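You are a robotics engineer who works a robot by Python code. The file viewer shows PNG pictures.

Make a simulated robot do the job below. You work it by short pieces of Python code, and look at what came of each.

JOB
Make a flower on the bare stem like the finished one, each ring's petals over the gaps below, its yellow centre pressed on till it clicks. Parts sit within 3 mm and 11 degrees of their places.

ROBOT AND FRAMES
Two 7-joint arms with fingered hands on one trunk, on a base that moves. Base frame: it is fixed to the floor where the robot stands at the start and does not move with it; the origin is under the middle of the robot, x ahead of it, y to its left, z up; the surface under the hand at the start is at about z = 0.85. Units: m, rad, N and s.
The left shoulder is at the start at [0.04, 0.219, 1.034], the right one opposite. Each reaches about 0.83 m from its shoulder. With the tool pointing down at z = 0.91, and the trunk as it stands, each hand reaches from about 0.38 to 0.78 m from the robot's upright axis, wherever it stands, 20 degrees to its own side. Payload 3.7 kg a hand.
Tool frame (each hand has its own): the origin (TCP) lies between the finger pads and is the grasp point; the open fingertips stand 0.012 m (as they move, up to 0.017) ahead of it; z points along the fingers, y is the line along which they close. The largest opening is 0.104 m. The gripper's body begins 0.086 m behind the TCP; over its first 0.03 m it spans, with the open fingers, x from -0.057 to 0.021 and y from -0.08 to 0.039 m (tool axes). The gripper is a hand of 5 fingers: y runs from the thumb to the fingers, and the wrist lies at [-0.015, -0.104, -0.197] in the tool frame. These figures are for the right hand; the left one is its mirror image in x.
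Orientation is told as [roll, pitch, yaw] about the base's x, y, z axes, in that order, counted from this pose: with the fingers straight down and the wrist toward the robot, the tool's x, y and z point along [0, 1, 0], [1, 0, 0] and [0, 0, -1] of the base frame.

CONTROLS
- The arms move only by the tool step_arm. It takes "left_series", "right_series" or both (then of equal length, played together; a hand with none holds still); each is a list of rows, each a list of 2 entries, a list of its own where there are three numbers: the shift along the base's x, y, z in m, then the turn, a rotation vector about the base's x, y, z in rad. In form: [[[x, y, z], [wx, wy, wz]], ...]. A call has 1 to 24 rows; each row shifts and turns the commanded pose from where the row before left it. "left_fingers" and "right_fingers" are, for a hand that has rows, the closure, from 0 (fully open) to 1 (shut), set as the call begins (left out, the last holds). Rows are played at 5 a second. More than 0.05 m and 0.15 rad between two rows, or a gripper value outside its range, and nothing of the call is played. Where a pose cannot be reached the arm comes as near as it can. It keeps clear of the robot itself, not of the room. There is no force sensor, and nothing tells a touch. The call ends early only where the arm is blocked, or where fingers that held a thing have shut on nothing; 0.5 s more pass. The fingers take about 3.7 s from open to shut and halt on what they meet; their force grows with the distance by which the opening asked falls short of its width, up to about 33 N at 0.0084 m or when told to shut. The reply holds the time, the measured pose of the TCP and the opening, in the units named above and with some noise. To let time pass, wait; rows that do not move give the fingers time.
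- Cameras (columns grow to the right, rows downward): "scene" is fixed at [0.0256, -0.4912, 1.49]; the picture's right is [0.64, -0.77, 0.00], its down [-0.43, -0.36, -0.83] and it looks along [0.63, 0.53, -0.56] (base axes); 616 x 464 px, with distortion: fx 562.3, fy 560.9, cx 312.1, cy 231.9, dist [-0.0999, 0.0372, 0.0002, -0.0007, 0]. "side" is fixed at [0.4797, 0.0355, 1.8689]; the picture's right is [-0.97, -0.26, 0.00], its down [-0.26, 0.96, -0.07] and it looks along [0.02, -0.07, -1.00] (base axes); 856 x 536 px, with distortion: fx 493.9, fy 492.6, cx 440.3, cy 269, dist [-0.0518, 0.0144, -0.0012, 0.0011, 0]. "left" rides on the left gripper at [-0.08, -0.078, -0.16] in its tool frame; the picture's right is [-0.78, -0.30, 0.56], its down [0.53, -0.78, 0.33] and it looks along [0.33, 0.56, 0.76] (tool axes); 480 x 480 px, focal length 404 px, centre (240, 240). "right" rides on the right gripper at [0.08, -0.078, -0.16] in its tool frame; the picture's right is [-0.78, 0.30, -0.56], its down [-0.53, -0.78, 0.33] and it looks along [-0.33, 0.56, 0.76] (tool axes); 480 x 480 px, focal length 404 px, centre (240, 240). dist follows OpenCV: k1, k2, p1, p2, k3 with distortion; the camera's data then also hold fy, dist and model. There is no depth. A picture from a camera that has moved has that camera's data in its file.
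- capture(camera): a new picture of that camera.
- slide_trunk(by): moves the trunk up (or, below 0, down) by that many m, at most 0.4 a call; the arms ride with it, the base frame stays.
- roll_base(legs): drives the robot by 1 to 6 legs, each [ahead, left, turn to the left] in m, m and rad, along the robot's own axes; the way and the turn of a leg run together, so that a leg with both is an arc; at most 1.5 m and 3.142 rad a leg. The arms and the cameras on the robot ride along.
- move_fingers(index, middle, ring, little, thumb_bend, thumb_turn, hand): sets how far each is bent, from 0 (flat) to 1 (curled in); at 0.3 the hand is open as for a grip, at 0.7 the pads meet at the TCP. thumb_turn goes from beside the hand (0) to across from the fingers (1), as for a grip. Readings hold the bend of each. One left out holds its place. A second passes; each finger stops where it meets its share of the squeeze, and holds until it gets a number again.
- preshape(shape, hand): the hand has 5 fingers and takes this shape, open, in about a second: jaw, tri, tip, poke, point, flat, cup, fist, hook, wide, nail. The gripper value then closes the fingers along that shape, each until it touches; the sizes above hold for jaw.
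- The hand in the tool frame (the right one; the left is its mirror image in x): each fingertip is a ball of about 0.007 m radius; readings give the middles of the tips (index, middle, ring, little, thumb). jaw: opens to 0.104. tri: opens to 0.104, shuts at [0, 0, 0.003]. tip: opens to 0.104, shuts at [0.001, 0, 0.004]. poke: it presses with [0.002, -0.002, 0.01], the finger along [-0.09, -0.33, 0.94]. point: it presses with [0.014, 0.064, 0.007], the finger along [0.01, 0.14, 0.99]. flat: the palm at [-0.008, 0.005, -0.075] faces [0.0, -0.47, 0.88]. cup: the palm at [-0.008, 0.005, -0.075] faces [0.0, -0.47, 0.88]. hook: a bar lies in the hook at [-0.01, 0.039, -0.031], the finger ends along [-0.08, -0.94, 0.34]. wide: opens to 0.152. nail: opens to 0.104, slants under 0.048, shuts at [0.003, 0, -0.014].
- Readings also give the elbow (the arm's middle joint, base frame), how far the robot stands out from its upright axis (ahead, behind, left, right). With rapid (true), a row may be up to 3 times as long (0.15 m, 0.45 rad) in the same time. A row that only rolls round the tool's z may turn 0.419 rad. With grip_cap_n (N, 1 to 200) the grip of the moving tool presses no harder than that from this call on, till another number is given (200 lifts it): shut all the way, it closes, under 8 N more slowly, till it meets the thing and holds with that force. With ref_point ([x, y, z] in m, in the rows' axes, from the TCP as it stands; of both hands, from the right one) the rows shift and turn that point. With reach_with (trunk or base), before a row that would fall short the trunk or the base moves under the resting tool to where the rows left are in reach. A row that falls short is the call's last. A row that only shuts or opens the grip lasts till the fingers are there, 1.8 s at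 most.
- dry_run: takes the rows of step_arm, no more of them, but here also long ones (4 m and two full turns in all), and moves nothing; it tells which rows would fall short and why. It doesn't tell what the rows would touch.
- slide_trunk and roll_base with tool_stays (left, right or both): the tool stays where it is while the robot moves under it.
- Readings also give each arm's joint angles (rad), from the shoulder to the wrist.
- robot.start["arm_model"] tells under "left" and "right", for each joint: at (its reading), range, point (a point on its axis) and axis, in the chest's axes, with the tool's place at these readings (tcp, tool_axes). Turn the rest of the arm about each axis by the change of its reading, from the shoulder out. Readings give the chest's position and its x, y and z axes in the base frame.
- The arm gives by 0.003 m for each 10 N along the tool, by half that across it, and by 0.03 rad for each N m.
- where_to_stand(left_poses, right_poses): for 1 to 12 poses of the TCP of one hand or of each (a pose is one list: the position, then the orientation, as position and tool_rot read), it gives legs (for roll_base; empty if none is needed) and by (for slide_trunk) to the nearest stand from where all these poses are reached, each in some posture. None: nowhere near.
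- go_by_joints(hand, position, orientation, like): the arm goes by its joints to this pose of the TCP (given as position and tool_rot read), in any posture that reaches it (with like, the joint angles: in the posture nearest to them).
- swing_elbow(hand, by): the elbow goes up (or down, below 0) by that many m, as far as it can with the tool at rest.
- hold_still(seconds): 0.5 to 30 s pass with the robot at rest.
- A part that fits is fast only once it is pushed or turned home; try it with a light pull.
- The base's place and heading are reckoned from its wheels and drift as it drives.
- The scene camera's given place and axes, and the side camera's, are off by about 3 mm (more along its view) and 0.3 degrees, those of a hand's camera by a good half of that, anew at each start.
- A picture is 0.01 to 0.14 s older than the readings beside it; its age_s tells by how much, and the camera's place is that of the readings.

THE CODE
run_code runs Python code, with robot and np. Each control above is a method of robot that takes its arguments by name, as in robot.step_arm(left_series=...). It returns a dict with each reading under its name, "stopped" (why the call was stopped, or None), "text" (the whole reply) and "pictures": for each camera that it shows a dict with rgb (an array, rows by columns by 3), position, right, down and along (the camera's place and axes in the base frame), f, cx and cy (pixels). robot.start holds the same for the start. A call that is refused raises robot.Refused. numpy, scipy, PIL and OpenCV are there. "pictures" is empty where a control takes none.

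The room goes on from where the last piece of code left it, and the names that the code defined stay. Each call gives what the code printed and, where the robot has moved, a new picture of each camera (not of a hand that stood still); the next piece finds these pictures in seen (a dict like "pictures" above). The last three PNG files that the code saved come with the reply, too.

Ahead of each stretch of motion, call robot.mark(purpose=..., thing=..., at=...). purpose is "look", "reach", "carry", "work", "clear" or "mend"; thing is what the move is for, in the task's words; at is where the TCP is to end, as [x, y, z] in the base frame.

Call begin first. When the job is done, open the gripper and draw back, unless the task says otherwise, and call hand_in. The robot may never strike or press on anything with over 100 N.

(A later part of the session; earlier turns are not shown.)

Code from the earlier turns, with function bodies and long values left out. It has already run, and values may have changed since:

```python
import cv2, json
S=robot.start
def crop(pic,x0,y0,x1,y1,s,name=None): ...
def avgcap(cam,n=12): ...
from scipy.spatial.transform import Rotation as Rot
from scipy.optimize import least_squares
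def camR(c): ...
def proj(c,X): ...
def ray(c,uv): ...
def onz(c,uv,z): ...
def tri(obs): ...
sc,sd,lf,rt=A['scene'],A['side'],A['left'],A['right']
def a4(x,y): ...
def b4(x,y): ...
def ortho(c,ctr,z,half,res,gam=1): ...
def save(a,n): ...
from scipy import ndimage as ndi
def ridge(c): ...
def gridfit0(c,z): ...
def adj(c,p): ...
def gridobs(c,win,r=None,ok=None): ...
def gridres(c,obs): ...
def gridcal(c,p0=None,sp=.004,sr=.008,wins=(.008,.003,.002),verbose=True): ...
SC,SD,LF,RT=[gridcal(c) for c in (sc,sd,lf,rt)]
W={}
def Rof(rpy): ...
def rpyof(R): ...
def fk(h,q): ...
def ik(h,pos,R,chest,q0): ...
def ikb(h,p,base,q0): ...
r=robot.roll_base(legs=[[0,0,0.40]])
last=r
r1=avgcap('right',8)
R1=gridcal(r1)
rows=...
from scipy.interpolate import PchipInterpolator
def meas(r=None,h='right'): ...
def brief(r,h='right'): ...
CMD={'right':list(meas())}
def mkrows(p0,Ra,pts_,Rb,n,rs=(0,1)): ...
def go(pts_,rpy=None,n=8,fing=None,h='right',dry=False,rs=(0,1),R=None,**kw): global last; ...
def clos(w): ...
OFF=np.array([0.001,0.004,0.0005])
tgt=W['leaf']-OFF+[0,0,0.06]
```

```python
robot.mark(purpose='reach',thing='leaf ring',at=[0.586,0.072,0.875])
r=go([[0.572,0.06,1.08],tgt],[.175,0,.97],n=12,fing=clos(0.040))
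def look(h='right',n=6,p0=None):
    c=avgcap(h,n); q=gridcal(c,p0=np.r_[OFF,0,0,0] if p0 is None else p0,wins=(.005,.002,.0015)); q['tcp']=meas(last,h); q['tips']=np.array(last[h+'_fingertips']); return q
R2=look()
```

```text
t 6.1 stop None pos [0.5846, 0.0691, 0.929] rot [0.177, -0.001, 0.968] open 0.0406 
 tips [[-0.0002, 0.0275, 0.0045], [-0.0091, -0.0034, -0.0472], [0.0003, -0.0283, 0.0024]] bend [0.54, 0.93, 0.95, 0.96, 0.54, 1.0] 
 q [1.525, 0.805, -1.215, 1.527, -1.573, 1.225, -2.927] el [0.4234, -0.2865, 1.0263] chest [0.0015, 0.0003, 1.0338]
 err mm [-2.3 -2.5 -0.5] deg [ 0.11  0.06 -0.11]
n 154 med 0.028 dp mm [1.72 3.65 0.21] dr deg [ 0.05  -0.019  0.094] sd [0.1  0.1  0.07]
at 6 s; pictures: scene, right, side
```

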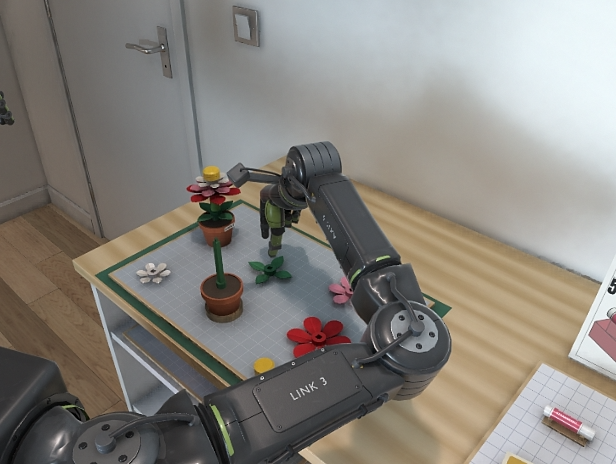

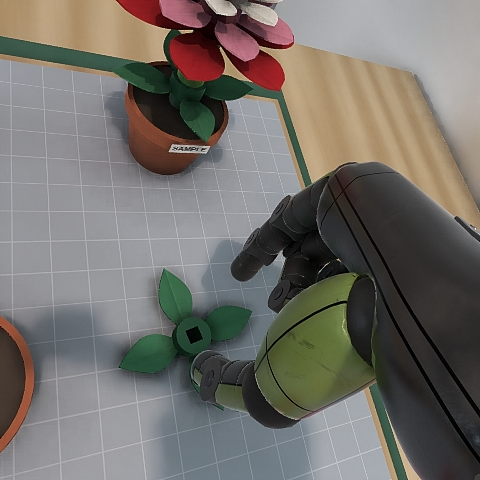

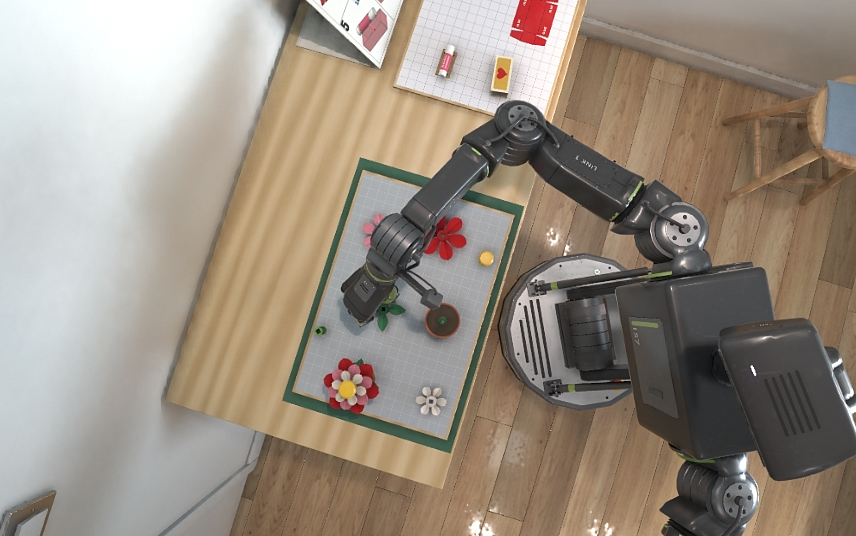

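```python
def fixed(cam,n=4):
    c=avgcap(cam,n); q=dict(SC if cam=='scene' else SD); q['rgb']=c['rgb']; return q
def view(c,box,s,lines=(),gam=.65):
    x0,y0,x1,y1=box; im=np.clip(crop(c,x0,y0,x1,y1,s),0,255); im=np.ascontiguousarray((255*(im/255)**gam).astype(np.uint8))
    for L,col in lines:
        uv=(proj(c,L)-[x0,y0])*s-.5
        cv2.polylines(im,[(uv*16).round().astype(np.int32)],False,col,1,cv2.LINE_AA,4)
    return im
def circ(ctr,r,n=(0,0,1)):
    n=np.array(n,float); n/=np.linalg.norm(n); a=np.cross(n,[1,0.01,0]); a/=np.linalg.norm(a); b=np.cross(n,a); t=np.linspace(0,2*np.pi,61)[:,None]
    return np.array(ctr)+r*(np.cos(t)*a+np.sin(t)*b)
def ball(c,ctr,r=.007): return circ(ctr,r,ctr-c['position'])
def sq(ctr,w,yaw,R=np.eye(3)):
    t=yaw+np.pi/4+np.arange(5)*np.pi/2; return np.array(ctr)+(w/np.sqrt(2)*np.stack([np.cos(t),np.sin(t),0*t],-1))@R.T
def toW(q,X):  # base point riding with the hand -> mat frame, through this picture's fit
    c=q['raw']; return ((np.asarray(X)-c['position'])@camR(c).T)@camR(q)+q['position']
def tipsW(q):
    p,R=q['tcp']; return toW(q,p+q['tips']@R.T)
T=tipsW(R2); print(T)
for q in (R1,R2):
    p,R=q['tcp']; print(R.T@(q['raw']['position']-p), (camR(q['raw'])@R).round(4).tolist())
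s2=fixed('scene')
Y=(255,255,0);M=(255,0,255);C=(0,255,255)
save(view(R2,(150,220,320,420),6,[(ball(R2,T[0]),Y),(ball(R2,T[4]),Y),(circ(W['leaf'],.011),M),(sq(W['leaf'],.0084,np.radians(11.8)),M)]),'a.png')
save(view(s2,(245,205,305,290),12,[(ball(s2,T[0]),Y),(ball(s2,T[4]),Y),(circ(W['leaf'],.011),M)]),'b.png')
save(view(R2,(105,0,305,180),6),'c.png')
```

```text
[[0.6014 0.0961 0.9249]
 [0.5986 0.0604 0.9741]
 [0.6109 0.0477 0.9788]
 [0.6201 0.0409 0.9835]
 [0.5697 0.0501 0.9269]]
0.06624289999999998 [0.2265, -0.138, -0.3166]
[ 0.08   -0.0791 -0.1601] [[-0.7761, 0.2949, -0.5574], [-0.5334, -0.7785, 0.3308], [-0.3363, 0.5541, 0.7615]]
at 6 s; pictures: a.png, b.png, c.png
```

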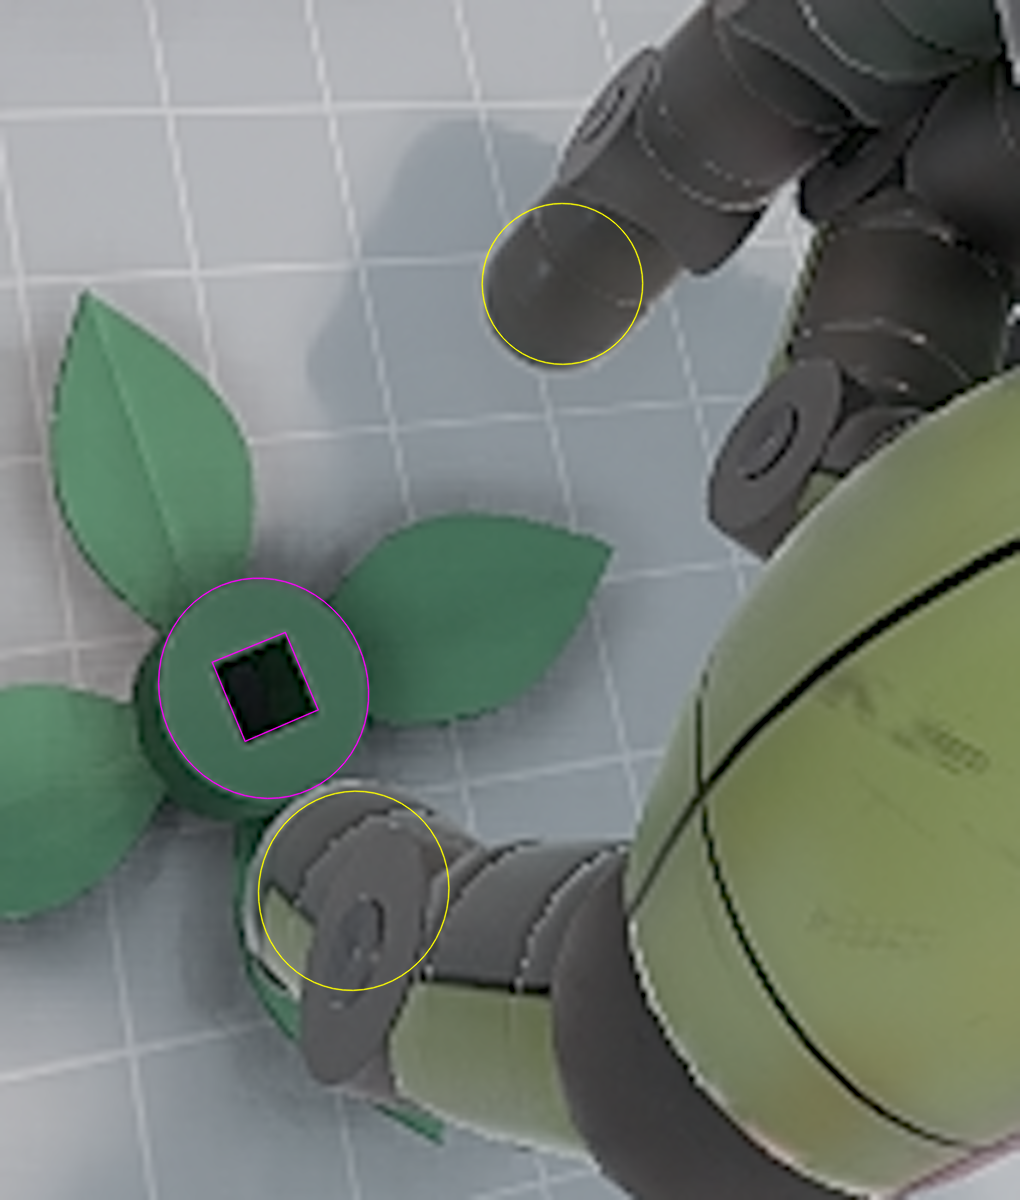

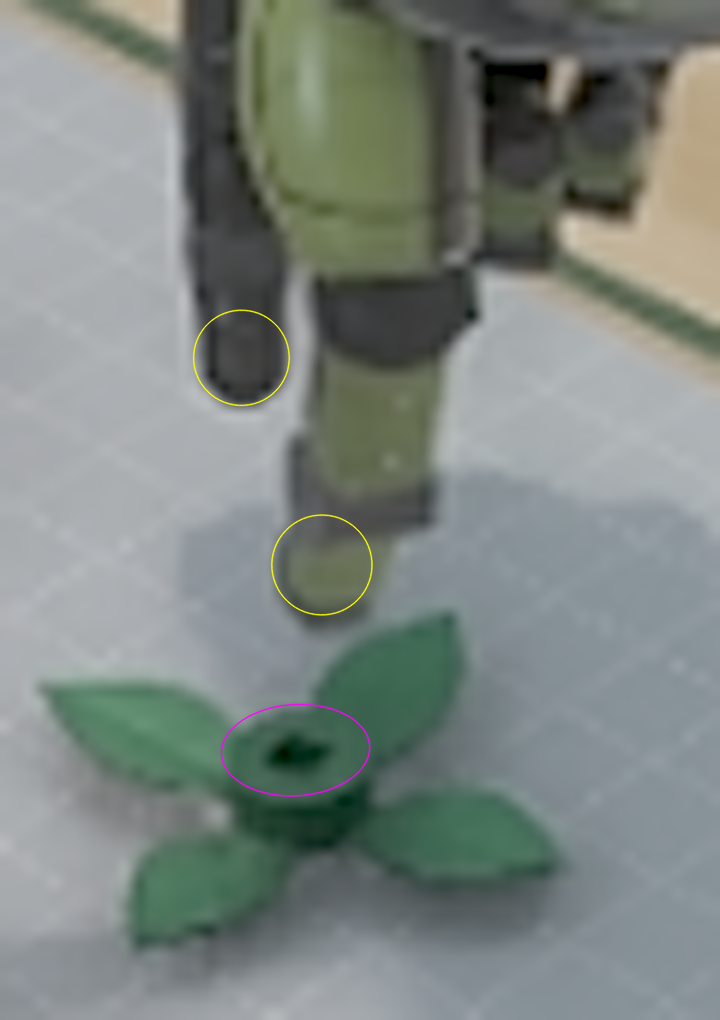

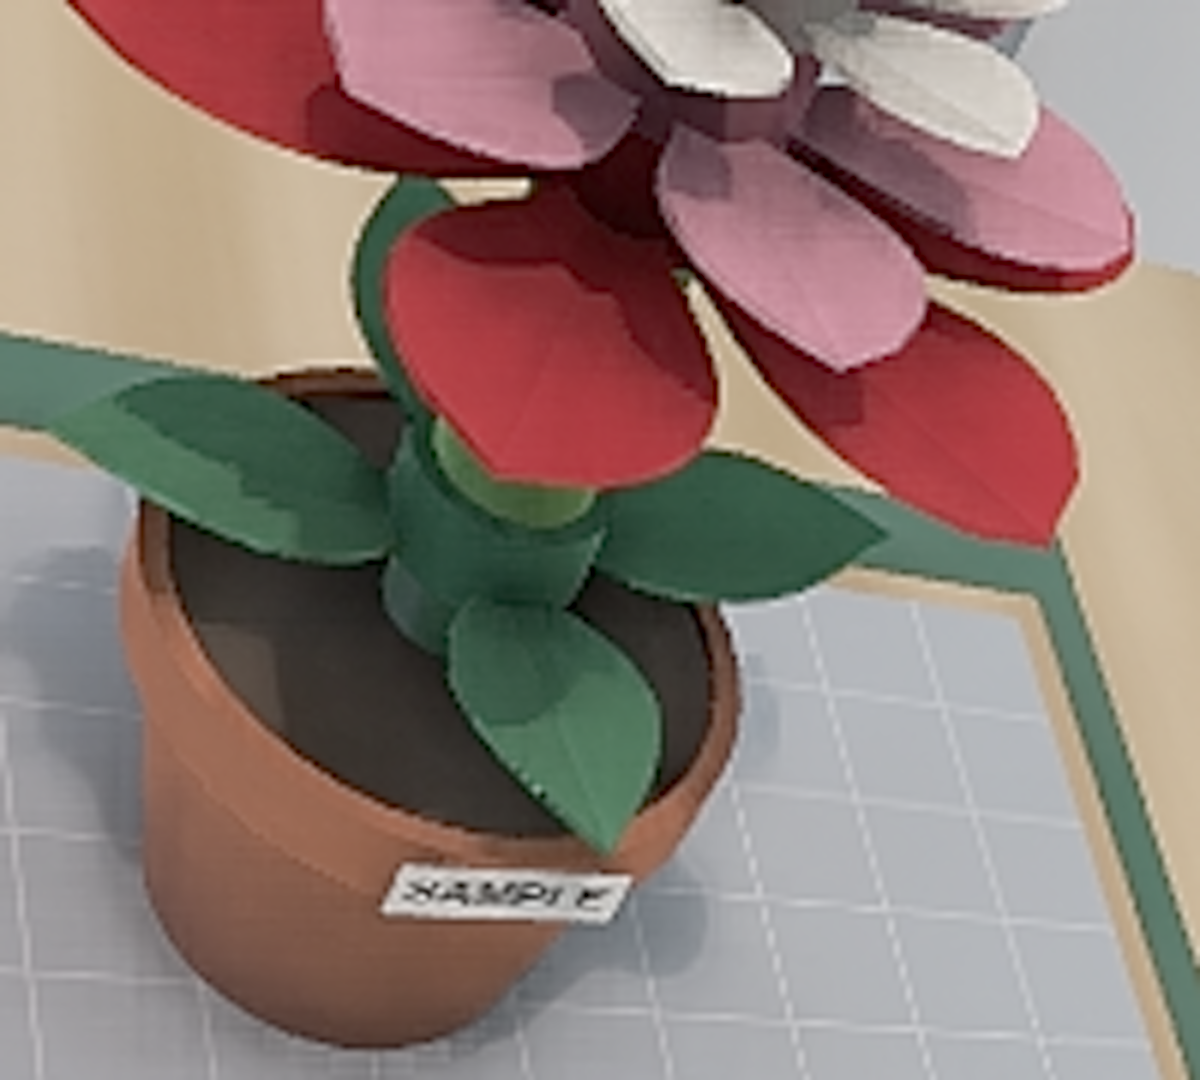

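```python
def feat(c,k):
    im=c['rgb'].astype(np.float32); R_,G_,B_=im[...,0],im[...,1],im[...,2]
    if k in('leaf','stem'): return G_-R_*0.95
    if k=='spacer': return G_-.5*(R_+B_)
    if k=='red': return R_*.7-G_
    if k=='pink': return R_-G_
    if k=='white': return 2*R_-B_
    if k=='cap': return R_-B_
TK=np.array([0,.12,.25,.4,.55,.7,.82,.92,1.0])
def petal_edges(sh,n,ts):
    # sh: r1,z0,z1,kv,w(8) ; part frame origin = hub top centre
    r1,z0,z1,kv=sh[:4]; w=np.interp(ts,TK,np.r_[sh[4:],0]); r=.011+(r1-.011)*ts; z=z0+(z1-z0)*ts+kv*w; out=[]
    for i in range(n):
        Rz=Rot.from_euler('z',2*np.pi*i/n).as_matrix()
        for sgn in (-1,1): out.append(np.stack([r,sgn*w,z],-1)@Rz.T)
    return np.array(out)
TS=np.linspace(.1,.985,36)
def model_pts(sh,n):
    E=petal_edges(sh,n,TS); E2=petal_edges(sh,n,TS+.01); T_=E2-E; T_[1::2]*=-1
    return E.reshape(-1,3),T_.reshape(-1,3)   # tangents run anticlockwise
def edge_search(c,F,X,Tn,win,minstep,sign=1):
    uv=proj(c,X); t=proj(c,X+Tn/np.linalg.norm(Tn,axis=1,keepdims=True)*1e-4)-uv; t/=np.linalg.norm(t,axis=1,keepdims=True)
    nrm=np.stack([-t[:,1],t[:,0]],-1)  # outward for anticlockwise seen from above
    o=np.arange(-win-1.5,win+1.51,.25); Q=uv[:,None]+nrm[:,None]*o[None,:,None]-.5
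    pr=sum(ndi.map_coordinates(F,[Q[...,1]+d*t[:,1:2],Q[...,0]+d*t[:,0:1]],order=1,mode='nearest') for d in(-.5,0,.5))/3
    g=-sign*ndi.gaussian_filter1d(pr,2.4,axis=1,order=1)*4; g[:,:5]=0; g[:,-5:]=0
    k=g.argmax(1); i=np.arange(len(k)); kk=np.clip(k,1,len(o)-2)
    d=0.5*(g[i,kk-1]-g[i,kk+1])/(g[i,kk-1]-2*g[i,kk]+g[i,kk+1]-1e-9)
    H,Wd=F.shape
    ok=(g[i,k]>minstep)&(k>5)&(k<len(o)-6)&(uv.min(1)>3)&(uv[:,0]<Wd-3)&(uv[:,1]<H-3)
    return uv+nrm*(o[kk]+.25*d)[:,None],nrm,ok
NP={'leaf':4,'red':6,'pink':6,'white':6}
SH={'leaf':np.array([45,-9,3,.1e3,5,7,9.5,11,10.5,8,5,2.5])*1e-3,'red':np.array([50,-9,-1,.1e3,4.5,7,9.5,12,14,13,11,7])*1e-3,
    'pink':np.array([41,-9,2,.1e3,4,6,8,10,11,10.5,9,6])*1e-3,'white':np.array([31,-9,3,.1e3,3.5,4.5,6,7.5,8.3,8,6.5,4.5])*1e-3}
YAW={'leaf':np.radians(11.8),'red':np.radians(-3),'pink':np.radians(53.5),'white':np.radians(7.5)}
def fitshape(k,cams):
    n=NP[k]; x=np.r_[W[k][:2],YAW[k],SH[k]]; x0=x.copy(); Fs=[feat(c,k) for c in cams]
    def XT(x):
        X,Tn=model_pts(x[3:],n); Rz=Rot.from_euler('z',x[2]).as_matrix(); return X@Rz.T+[x[0],x[1],.870],Tn@Rz.T
    for win in (2.5,1.5,1,1):
        X,Tn=XT(x); ob=[edge_search(c,F,X,Tn,win*(2 if c is R2 else 1),4) for c,F in zip(cams,Fs)]
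        def f(x):
            X,_=XT(x); return np.r_[np.concatenate([((proj(c,X)-e)*nr).sum(1)[ok] for c,(e,nr,ok) in zip(cams,ob)])/.25,(x-x0)[7:]/.003]
        s=least_squares(f,x,loss='cauchy',x_scale=np.r_[.001,.001,.02,.001,.001,.001,.05,[.001]*8]); x=s.x
    print(k,x[:2],'yaw',np.degrees(x[2]).round(2),(x[3:]*1e3).round(1),'med',(np.median(abs(s.fun))*.25).round(2),[int(o[2].sum()) for o in ob])
    W[k]=np.r_[x[:2],.870]; YAW[k]=x[2]; SH[k]=x[3:]
def partlines(k,p,R):
    L=[(e@R.T+p,Y) for e in petal_edges(SH[k],NP[k],np.linspace(0,1,40))] if k in NP else []
    return L+[(circ(p,{'spacer':.0085,'cap':.015}.get(k,.011),R[:,2]),M),(sq(p,.0084,0,R),C)]
def Rz(a): return Rot.from_euler('z',a).as_matrix()
def around(c,X,half,size=400,lines=(),gam=.7):
    uv=proj(c,X); h=int(half*c['f']/((X-c['position'])@c['along'])); q=dict(c); pad=300
    q['rgb']=np.pad(c['rgb'],((pad,pad),(pad,pad),(0,0))); q['cx']=c['cx']+pad; q['cy']=c['cy']+pad; u,v=(uv+pad).astype(int)
    im=view(q,(u-h,v-h,u+h,v+h),size/(2*h),lines,gam); return cv2.resize(im,(size,size))
out=[]
for k,cams in [('leaf',[SC,SD,R1,R2]),('red',[SC,SD,RT,R1]),('pink',[SC,SD,RT,R1]),('white',[SC,SD,LF,LF])]:
    fitshape(k,cams); out.append(np.hstack([around(c,W[k],SH[k][0]*1.25,380,partlines(k,W[k],Rz(YAW[k]))) for c in cams]))
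save(np.vstack(out),'a.png')
```

```text
leaf [0.5882 0.0754] yaw 11.73 [ 46.3  -9.8  -4.  158.6   4.6   7.7   9.7  10.7   9.8   7.4   4.6   2. ] med 0.11 [283, 288, 283, 234]
red [ 0.5113 -0.1002] yaw -3.56 [ 51.6 -11.5  -6.  228.4   4.7   7.1  10.1  12.8  14.2  13.6  11.2   7.4] med 0.11 [400, 432, 255, 276]
pink [ 0.6337 -0.0727] yaw 52.88 [ 41.3 -10.   -4.6 183.7   3.8   6.    8.3  10.4  11.3  10.7   8.8   5.8] med 0.1 [312, 432, 432, 432]
white [0.4476 0.2287] yaw 10.02 [ 31.1  -9.8  -4.7 164.7   3.3   5.1   6.7   7.9   8.4   7.8   6.3   4.3] med 0.1 [422, 432, 186, 186]
at 6 s; pictures: a.png
```

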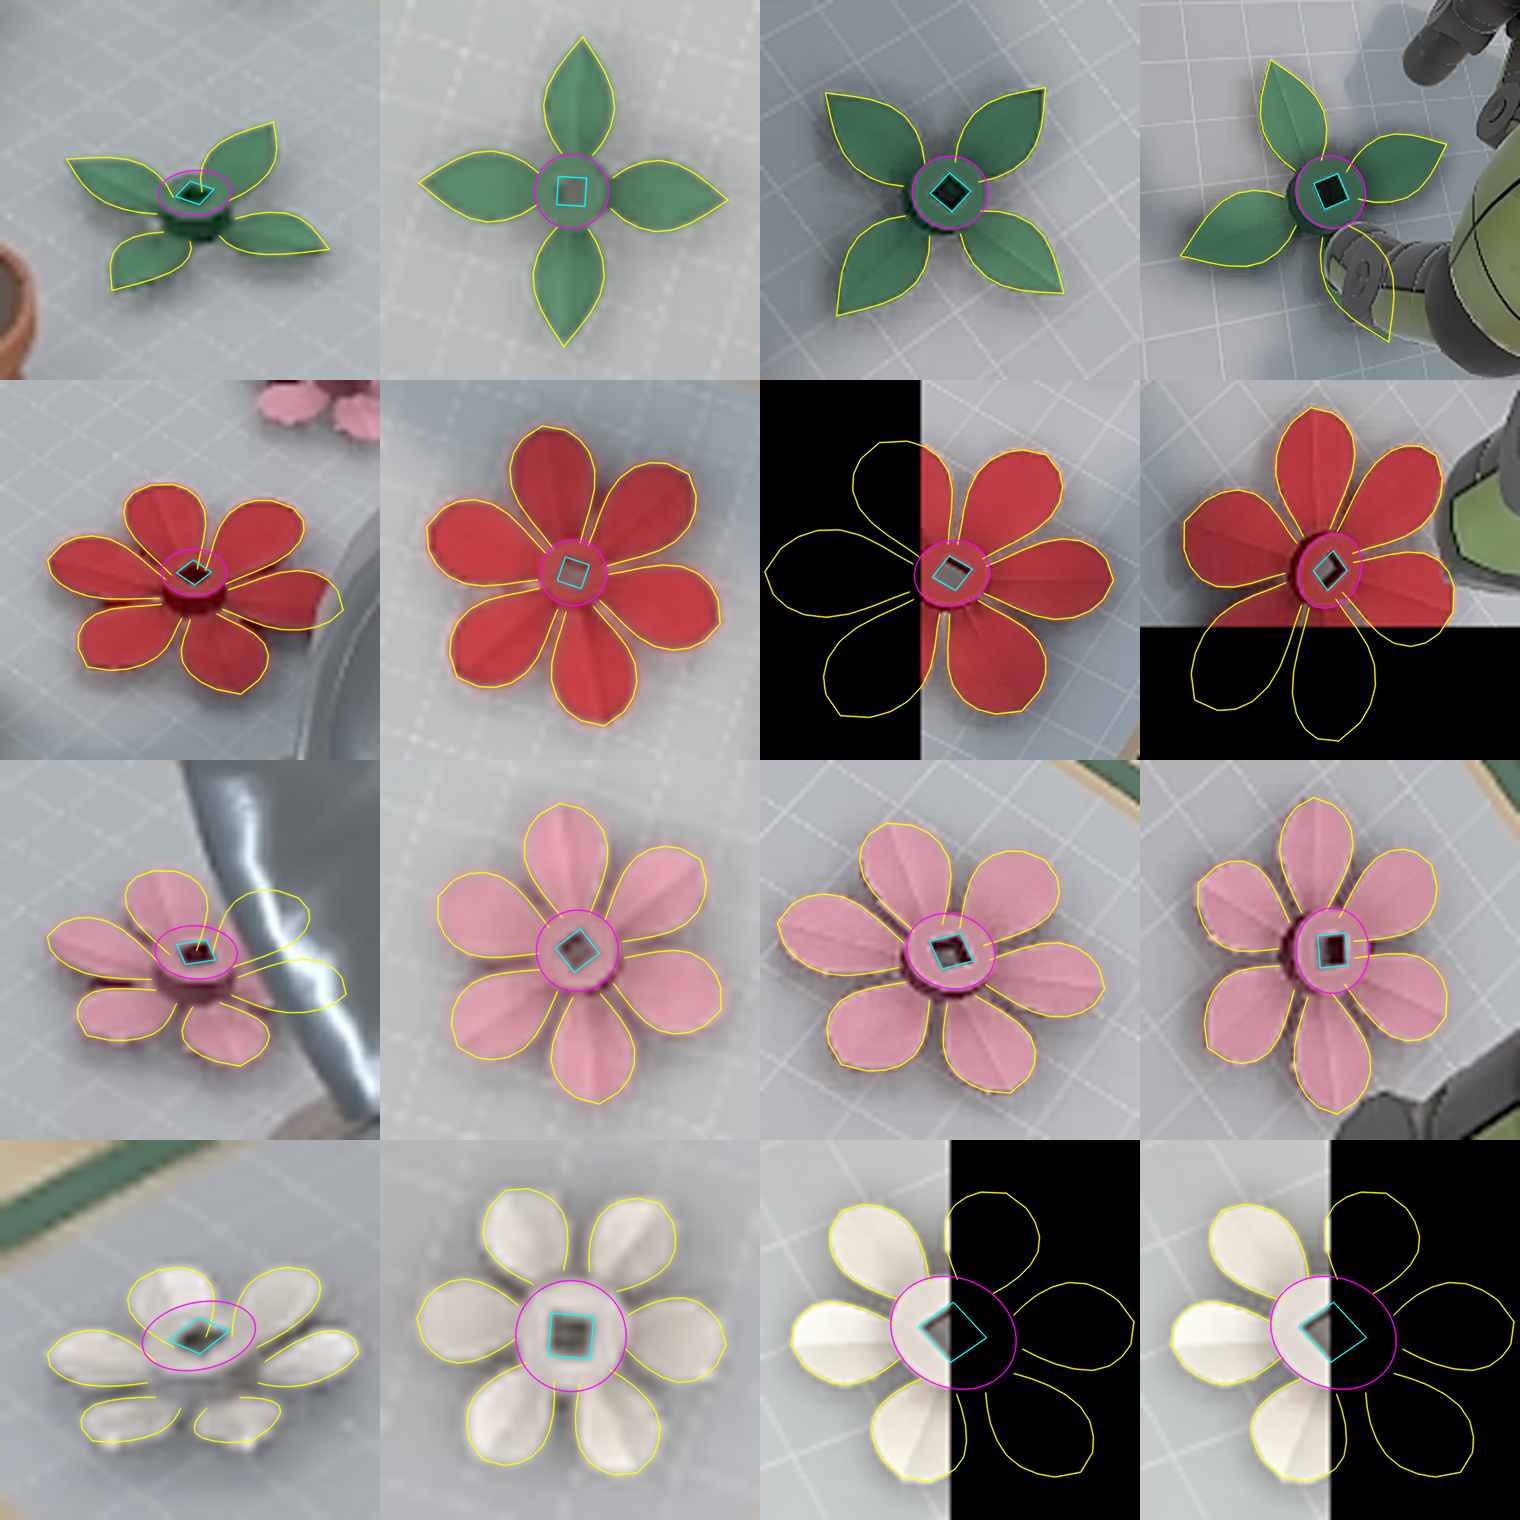

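```python
CT=np.array([.08,-.078,-.16])
CR=camR(rt)@Rof(S['right_tool_rot']); CR=Rot.from_matrix([CR,camR(R2['raw'])@R2['tcp'][1],camR(r1)@Rof(R1['tcp'][1])]).mean().as_matrix()
def tool_of(c):
    R=camR(c).T@CR; return c['position']-R@CT,R
print(tool_of(rt)[0],S['right_position'],tool_of(r1)[0],R1['tcp'][0],tool_of(R2['raw'])[0],R2['tcp'][0])
pb,Rb=tool_of(R2['raw']); pw,Rw=tool_of(R2); OFF=pw-pb; print('OFF',OFF)
CMD['right'][0]=0.5*(pb+R2['tcp'][0])
Rg=Rof([.175,0,.985]); pin=np.array([0,0.0002,0.0035])
tgt=W['leaf']+[0,0,-.0020]-Rg@pin-OFF; print(tgt)
robot.mark(purpose='reach',thing='leaf ring',at=tgt.tolist())
r=go([tgt+[0,0,.02],tgt],R=Rg,n=7)
R3=look(); T=tipsW(R3); print(T[[0,4]]-W['leaf'],tool_of(R3['raw'])[0]-tgt)
s3=fixed('scene')
def show(cs,k,p,R,T=None,half=.05,size=750,name='a.png',extra=()):
    save(np.hstack([around(c,p,half,size,partlines(k,p,R)+([(ball(c,T[0],.007),C),(ball(c,T[4],.0082),C)] if T is not None else [])+list(extra)) for c in cs]),name)
show([R3,s3],'leaf',W['leaf'],Rz(YAW['leaf']),T)
```

```text
[ 0.4832 -0.186   1.2058] [0.4833, -0.1859, 1.2067] [0.517  0.0212 1.2065] [0.5173 0.0229 1.2072] [0.584  0.0679 0.929 ] [0.5846 0.0691 0.929 ]
OFF [0.0017 0.0039 0.0003]
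[0.5868 0.071  0.8712]
t 7.9 stop None pos [0.5887, 0.072, 0.8718] rot [0.178, 0.003, 0.983] open 0.0406 
 tips [[-0.0002, 0.0275, 0.0045], [-0.0091, -0.0034, -0.0472], [0.0003, -0.0283, 0.0024]] bend [0.54, 0.93, 0.95, 0.96, 0.54, 1.0] 
 q [1.419, 0.808, -1.239, 1.531, -1.613, 1.124, -2.972] el [0.4194, -0.2909, 1.0049] chest [0.0016, 0.0003, 1.0338]
 err mm [1.9 1.  0.6] deg [-0.05  0.24 -0.11]
n 147 med 0.021 dp mm [1.44 2.2  1.5 ] dr deg [-0.038 -0.016 -0.009] sd [0.06 0.06 0.06]
[[ 0.0168  0.0219 -0.0013]
 [-0.0143 -0.0245  0.0011]] [ 0.0011  0.0017 -0.0003]
at 8 s; pictures: scene, right, side, a.png
```

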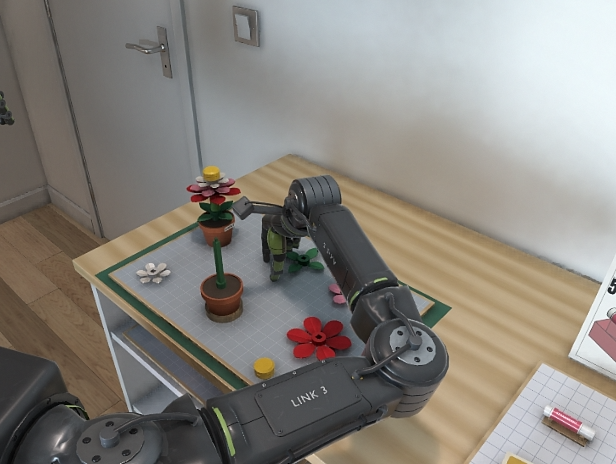

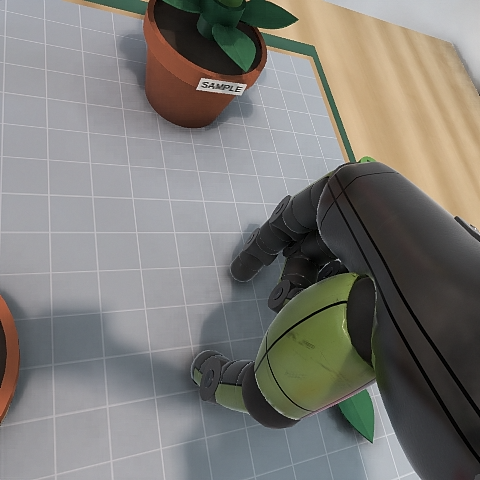

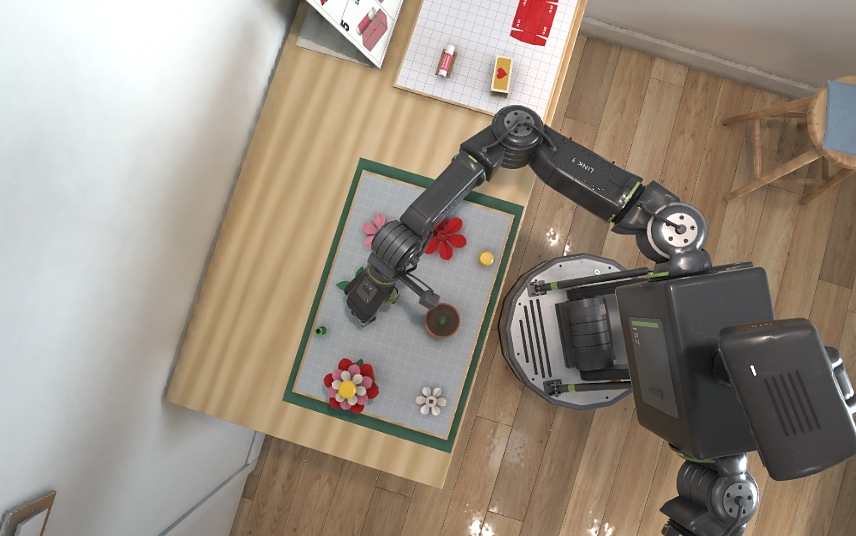

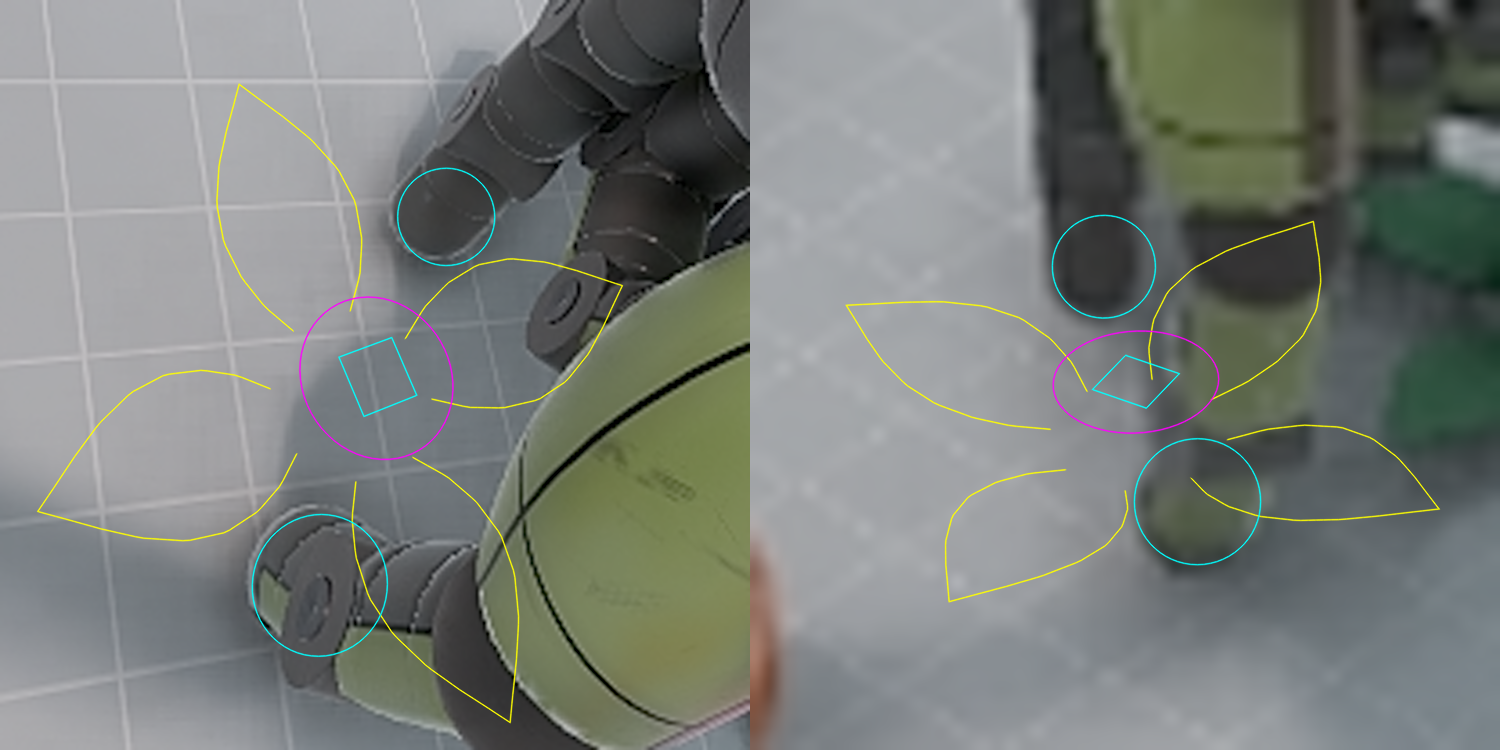

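```python
d3=fixed('side')
save(view(s3,(250,225,340,295),12),'a.png'); save(view(d3,(320,240,410,335),10),'b.png')
print(onz(s3,(306.5,258),.870), onz(R3,(372.5,442),.866), onz(d3,(336,285),.866))
print(r['text'][:300]); print(r['pictures'].keys())
```

```text
[0.6515 0.0433 0.87  ] [0.6531 0.0026 0.866 ] [0.6945 0.053  0.866 ]
time_s: 7.9
left_position: [0.3194, 0.4576, 1.1167]
left_tool_rot: [0.001, 0.003, 0.414]
left_opening: 0.1036
left_shape: jaw
left_bend: [0.3, 0.3, 0.3, 0.3, 0.3, 0.97]
left_fingertips: [[-0.0065, 0.0581, 0.0033], [0.012, 0.0582, 0.0044], [0.0282, 0.0597, 0.0003], [0.0433, 0.0567, -0.0193], [0.0008,
dict_keys([])
at 8 s; pictures: a.png, b.png
```

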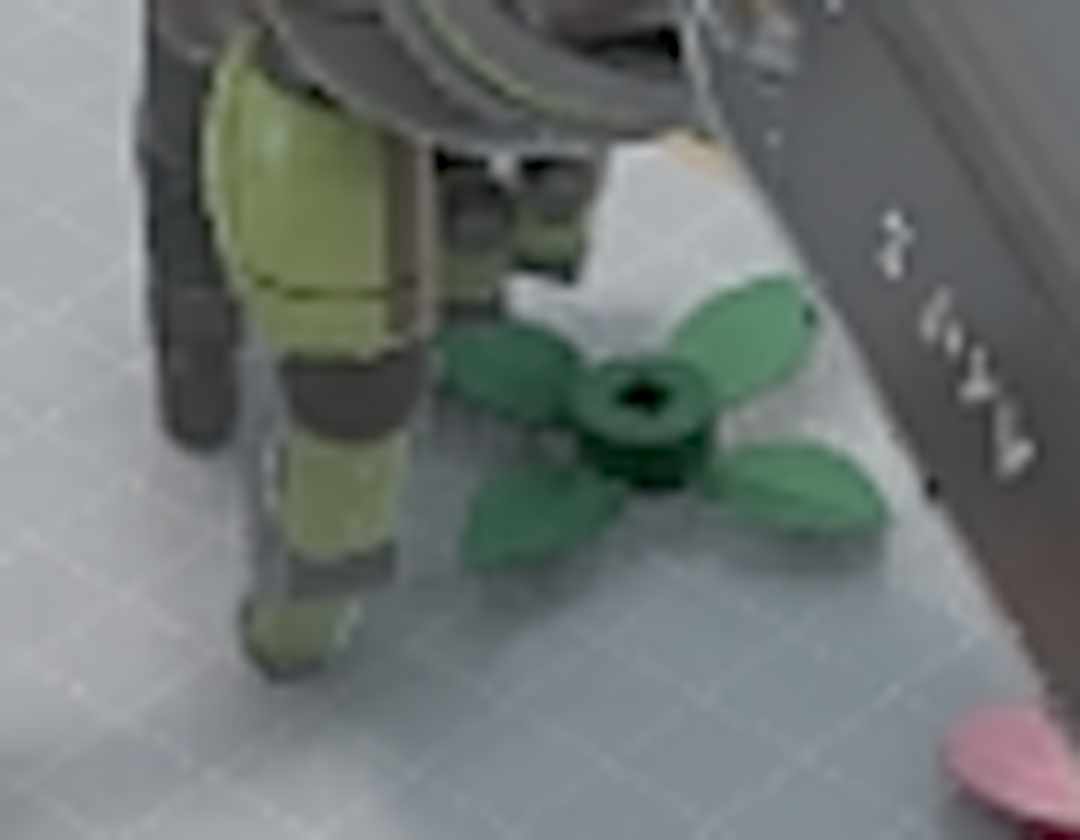

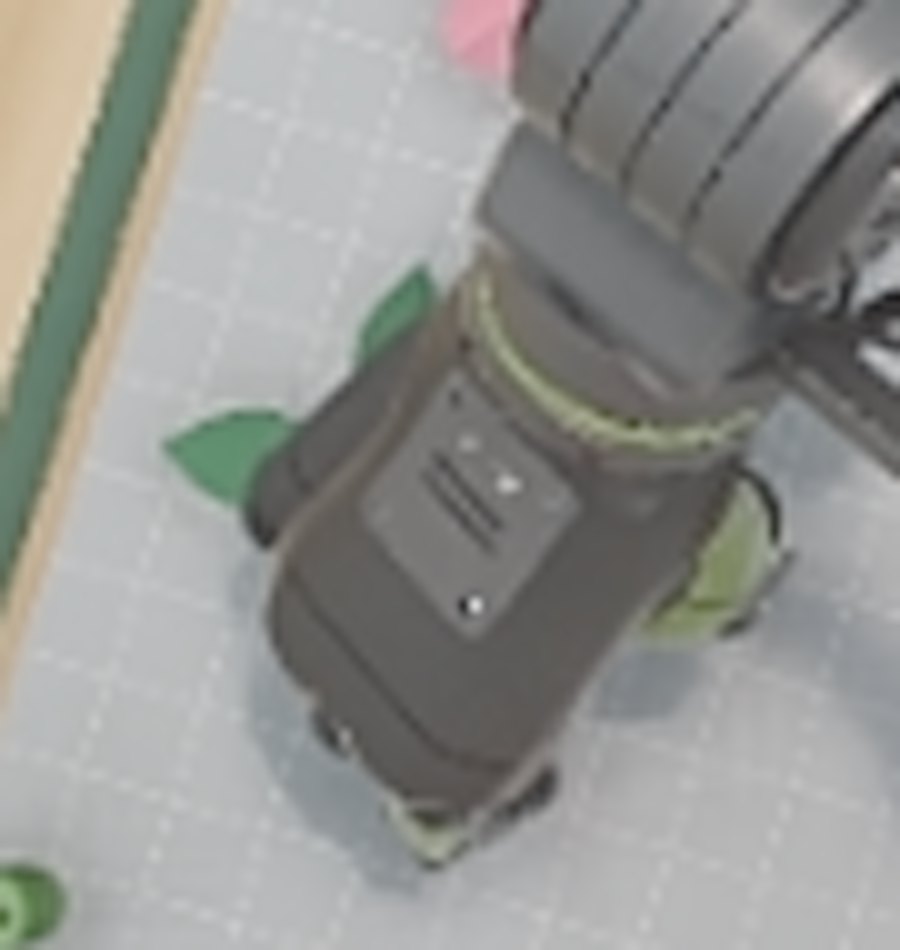

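```python
def hole_pts():
    X=[];Tn=[]
    for i in range(4):
        for t in np.linspace(-.003,.003,7): X.append(Rz(i*np.pi/2)@[.0042,t,0]); Tn.append(Rz(i*np.pi/2)@[0,1,0])
    return np.array(X),np.array(Tn)
def fitpose(k,cams,p,R,flat=False,wins=(4,2.5,1.5,1,1),hole=True,verbose=True):
    X0,T0=model_pts(SH[k],NP[k]); XH,TH=hole_pts(); x=np.zeros(6); Fs=[feat(c,k) for c in cams]
    def pose(x): return p+x[:3],Rot.from_rotvec(x[3:]).as_matrix()@R
    pri=np.array([.01,.01,1e-5,1e-4,1e-4,.3]) if flat else np.array([.01,.01,.01,.3,.3,.3])
    for win in wins:
        pp,RR=pose(x); ob=[]
        for c,F in zip(cams,Fs):
            sc_=c['f']/np.linalg.norm(pp-c['position'])*1e-3; w=max(1,win*min(sc_,1.5))
            ob.append((c,X0,*edge_search(c,F,X0@RR.T+pp,T0@RR.T,w,4)))
            if hole and sc_>1.3:
                ob.append((c,XH,*edge_search(c,c['rgb'][...,1 if k=='leaf' else 0].astype(np.float32),XH@RR.T+pp,TH@RR.T,w,8,-1)))
        def f(x):
            pp,RR=pose(x); return np.r_[np.concatenate([((proj(c,X@RR.T+pp)-e)*nr).sum(1)[ok] for c,X,e,nr,ok in ob])/(.25*win),x/pri]
        s=least_squares(f,x,loss='cauchy',x_scale=[.001]*3+[.02]*3); x=s.x
        if flat: x[2:5]=0
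    pp,RR=pose(x)
    if verbose: print(k,'at',pp,'rpy deg',Rot.from_matrix(RR).as_euler('zxy',degrees=True)[[1,2,0]].round(2),'axis',RR[:,2],'med',(np.median(abs(s.fun))*.25).round(2),[int(o[4].sum()) for o in ob])
    return pp,RR
def yawof(R): return np.arctan2(R[1,0]-R[0,1],R[0,0]+R[1,1])
p,R=fitpose('leaf',[s3,d3,R3],onz(s3,(250+643/12,225+397/12),.870),Rz(np.radians(6)),flat=True,hole=False)
W['leaf']=p; YAW['leaf']=yawof(R)
show([s3,d3,R3],'leaf',p,R,half=.06,size=500)
def tipsW(q):
    p,R=tool_of(q); return p+q['tips']@R.T
o=[]
for q,s_ in ((R2,s2),(R3,s3)):
    T=tipsW(q); print(tool_of(q)[0],rpyof(tool_of(q)[1]))
    o.append(np.hstack([around(c,(T[0]+T[4])/2,.038,600,[(ball(c,T[0],.007),C),(ball(c,T[4],.0082),C)]) for c in (q,s_)]))
save(np.vstack(o),'b.png')
save(np.hstack([crop(np.abs(d3['rgb']-SD['rgb'])*3,280,150,530,450,2.5),crop(np.abs(s3['rgb']-SC['rgb'])*3,110,120,400,420,2.5)]),'c.png')
```

```text
leaf at [0.6493 0.048  0.87  ] rpy deg [0.   0.   4.86] axis [0. 0. 1.] med 0.14 [226, 85, 52]
[0.5857 0.0718 0.9293] [ 0.1767 -0.0008  0.9683]
[0.5895 0.0747 0.8723] [0.1782 0.0014 0.986 ]
at 8 s; pictures: a.png, b.png, c.png
```

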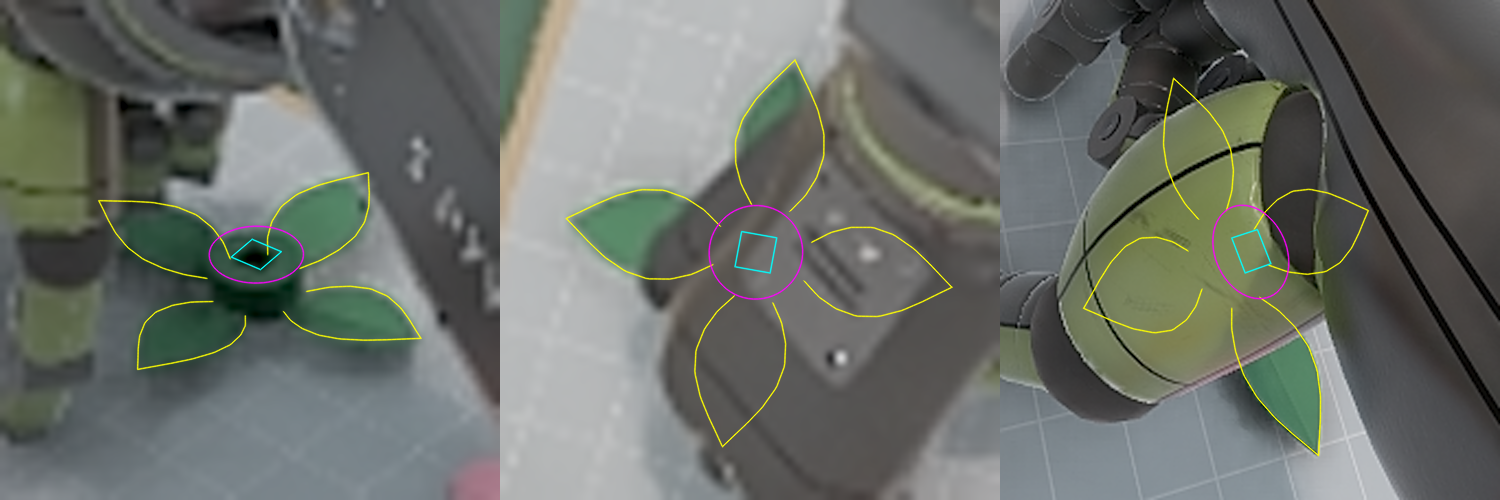

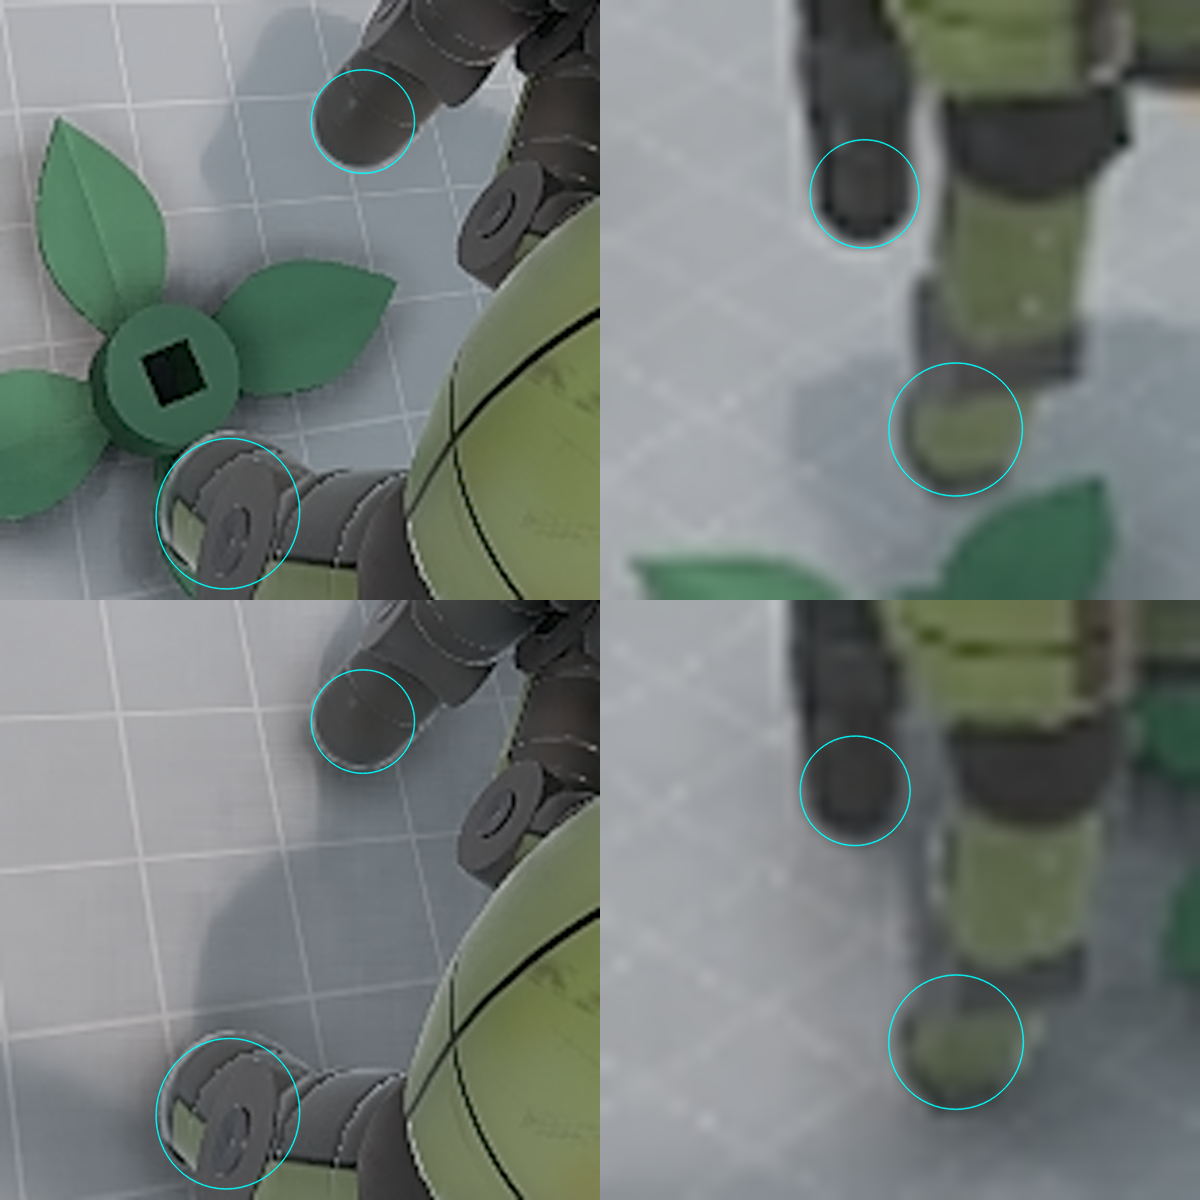

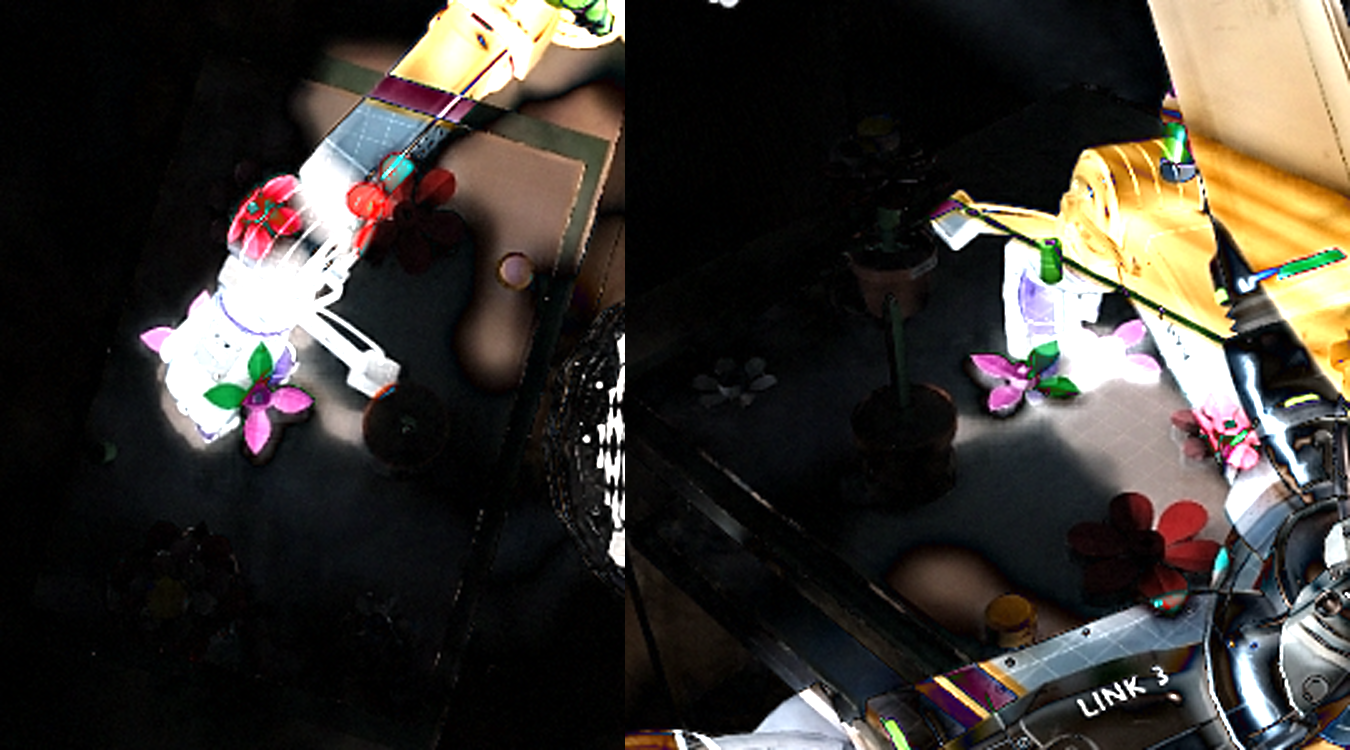

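```python
OFF=np.array([0.0013,0.0033,0.0005])
def sync(q,h='right'): CMD[h]=list(tool_of(q))
def mark(purpose,thing,atW): robot.mark(purpose=purpose,thing=thing,at=(np.array(atW)-OFF).round(4).tolist())
sync(R3)
base=[0,0,.415,1.034]
for roll,yaw in ((.175,.87),(.14,.87),(.14,.84),(.1,.87)):
    q,e,el=ikb('right',[.648,.045,.871,roll,0,yaw],base,np.array(last['right_joint angles'])); print(roll,yaw,q.round(3),round(e,2),el.round(2))
Rg=Rof([.14,0,.86]); tgt=W['leaf']+[0,0,-.0020]-Rg@pin
p0=CMD['right'][0]
path=[p0+[.008,-.003,.018],(p0+tgt)/2+[0,0,.026],tgt+[0,0,.018]]
go(path+[tgt],R=Rg,n=10,dry=True)
```

```text
0.175 0.87 [ 1.504  0.802 -1.368  1.341 -1.571  1.05  -3.002] 0.63 [ 0.42 -0.29  1.02]
0.14 0.87 [ 1.539  0.802 -1.423  1.35  -1.571  1.032 -3.002] 0.41 [ 0.42 -0.29  1.03]
0.14 0.84 [ 1.529  0.799 -1.405  1.342 -1.58   1.041 -2.993] 0.0 [ 0.42 -0.29  1.03]
0.1 0.87 [ 1.58   0.801 -1.484  1.36  -1.571  1.012 -3.002] 0.15 [ 0.42 -0.29  1.04]
right hand would fall short: row 6, 7 (row 6: joint 7 at its end (1 is at the shoulder); short by 0.012 m and 0.0 rad; another posture of the arm reaches the last pose; with reach_with the robot looks for a place from which the rows are in reach)
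right fingertips at the last pose, as now bent (base frame): [[0.665, 0.067, 0.867], [0.657, 0.033, 0.916], [0.668, 0.019, 0.922], [0.676, 0.011, 0.926], [0.629, 0.025, 0.868]] 0.016716841426810913 0.017899301785696608
at 8 s; pictures: scene, side
```

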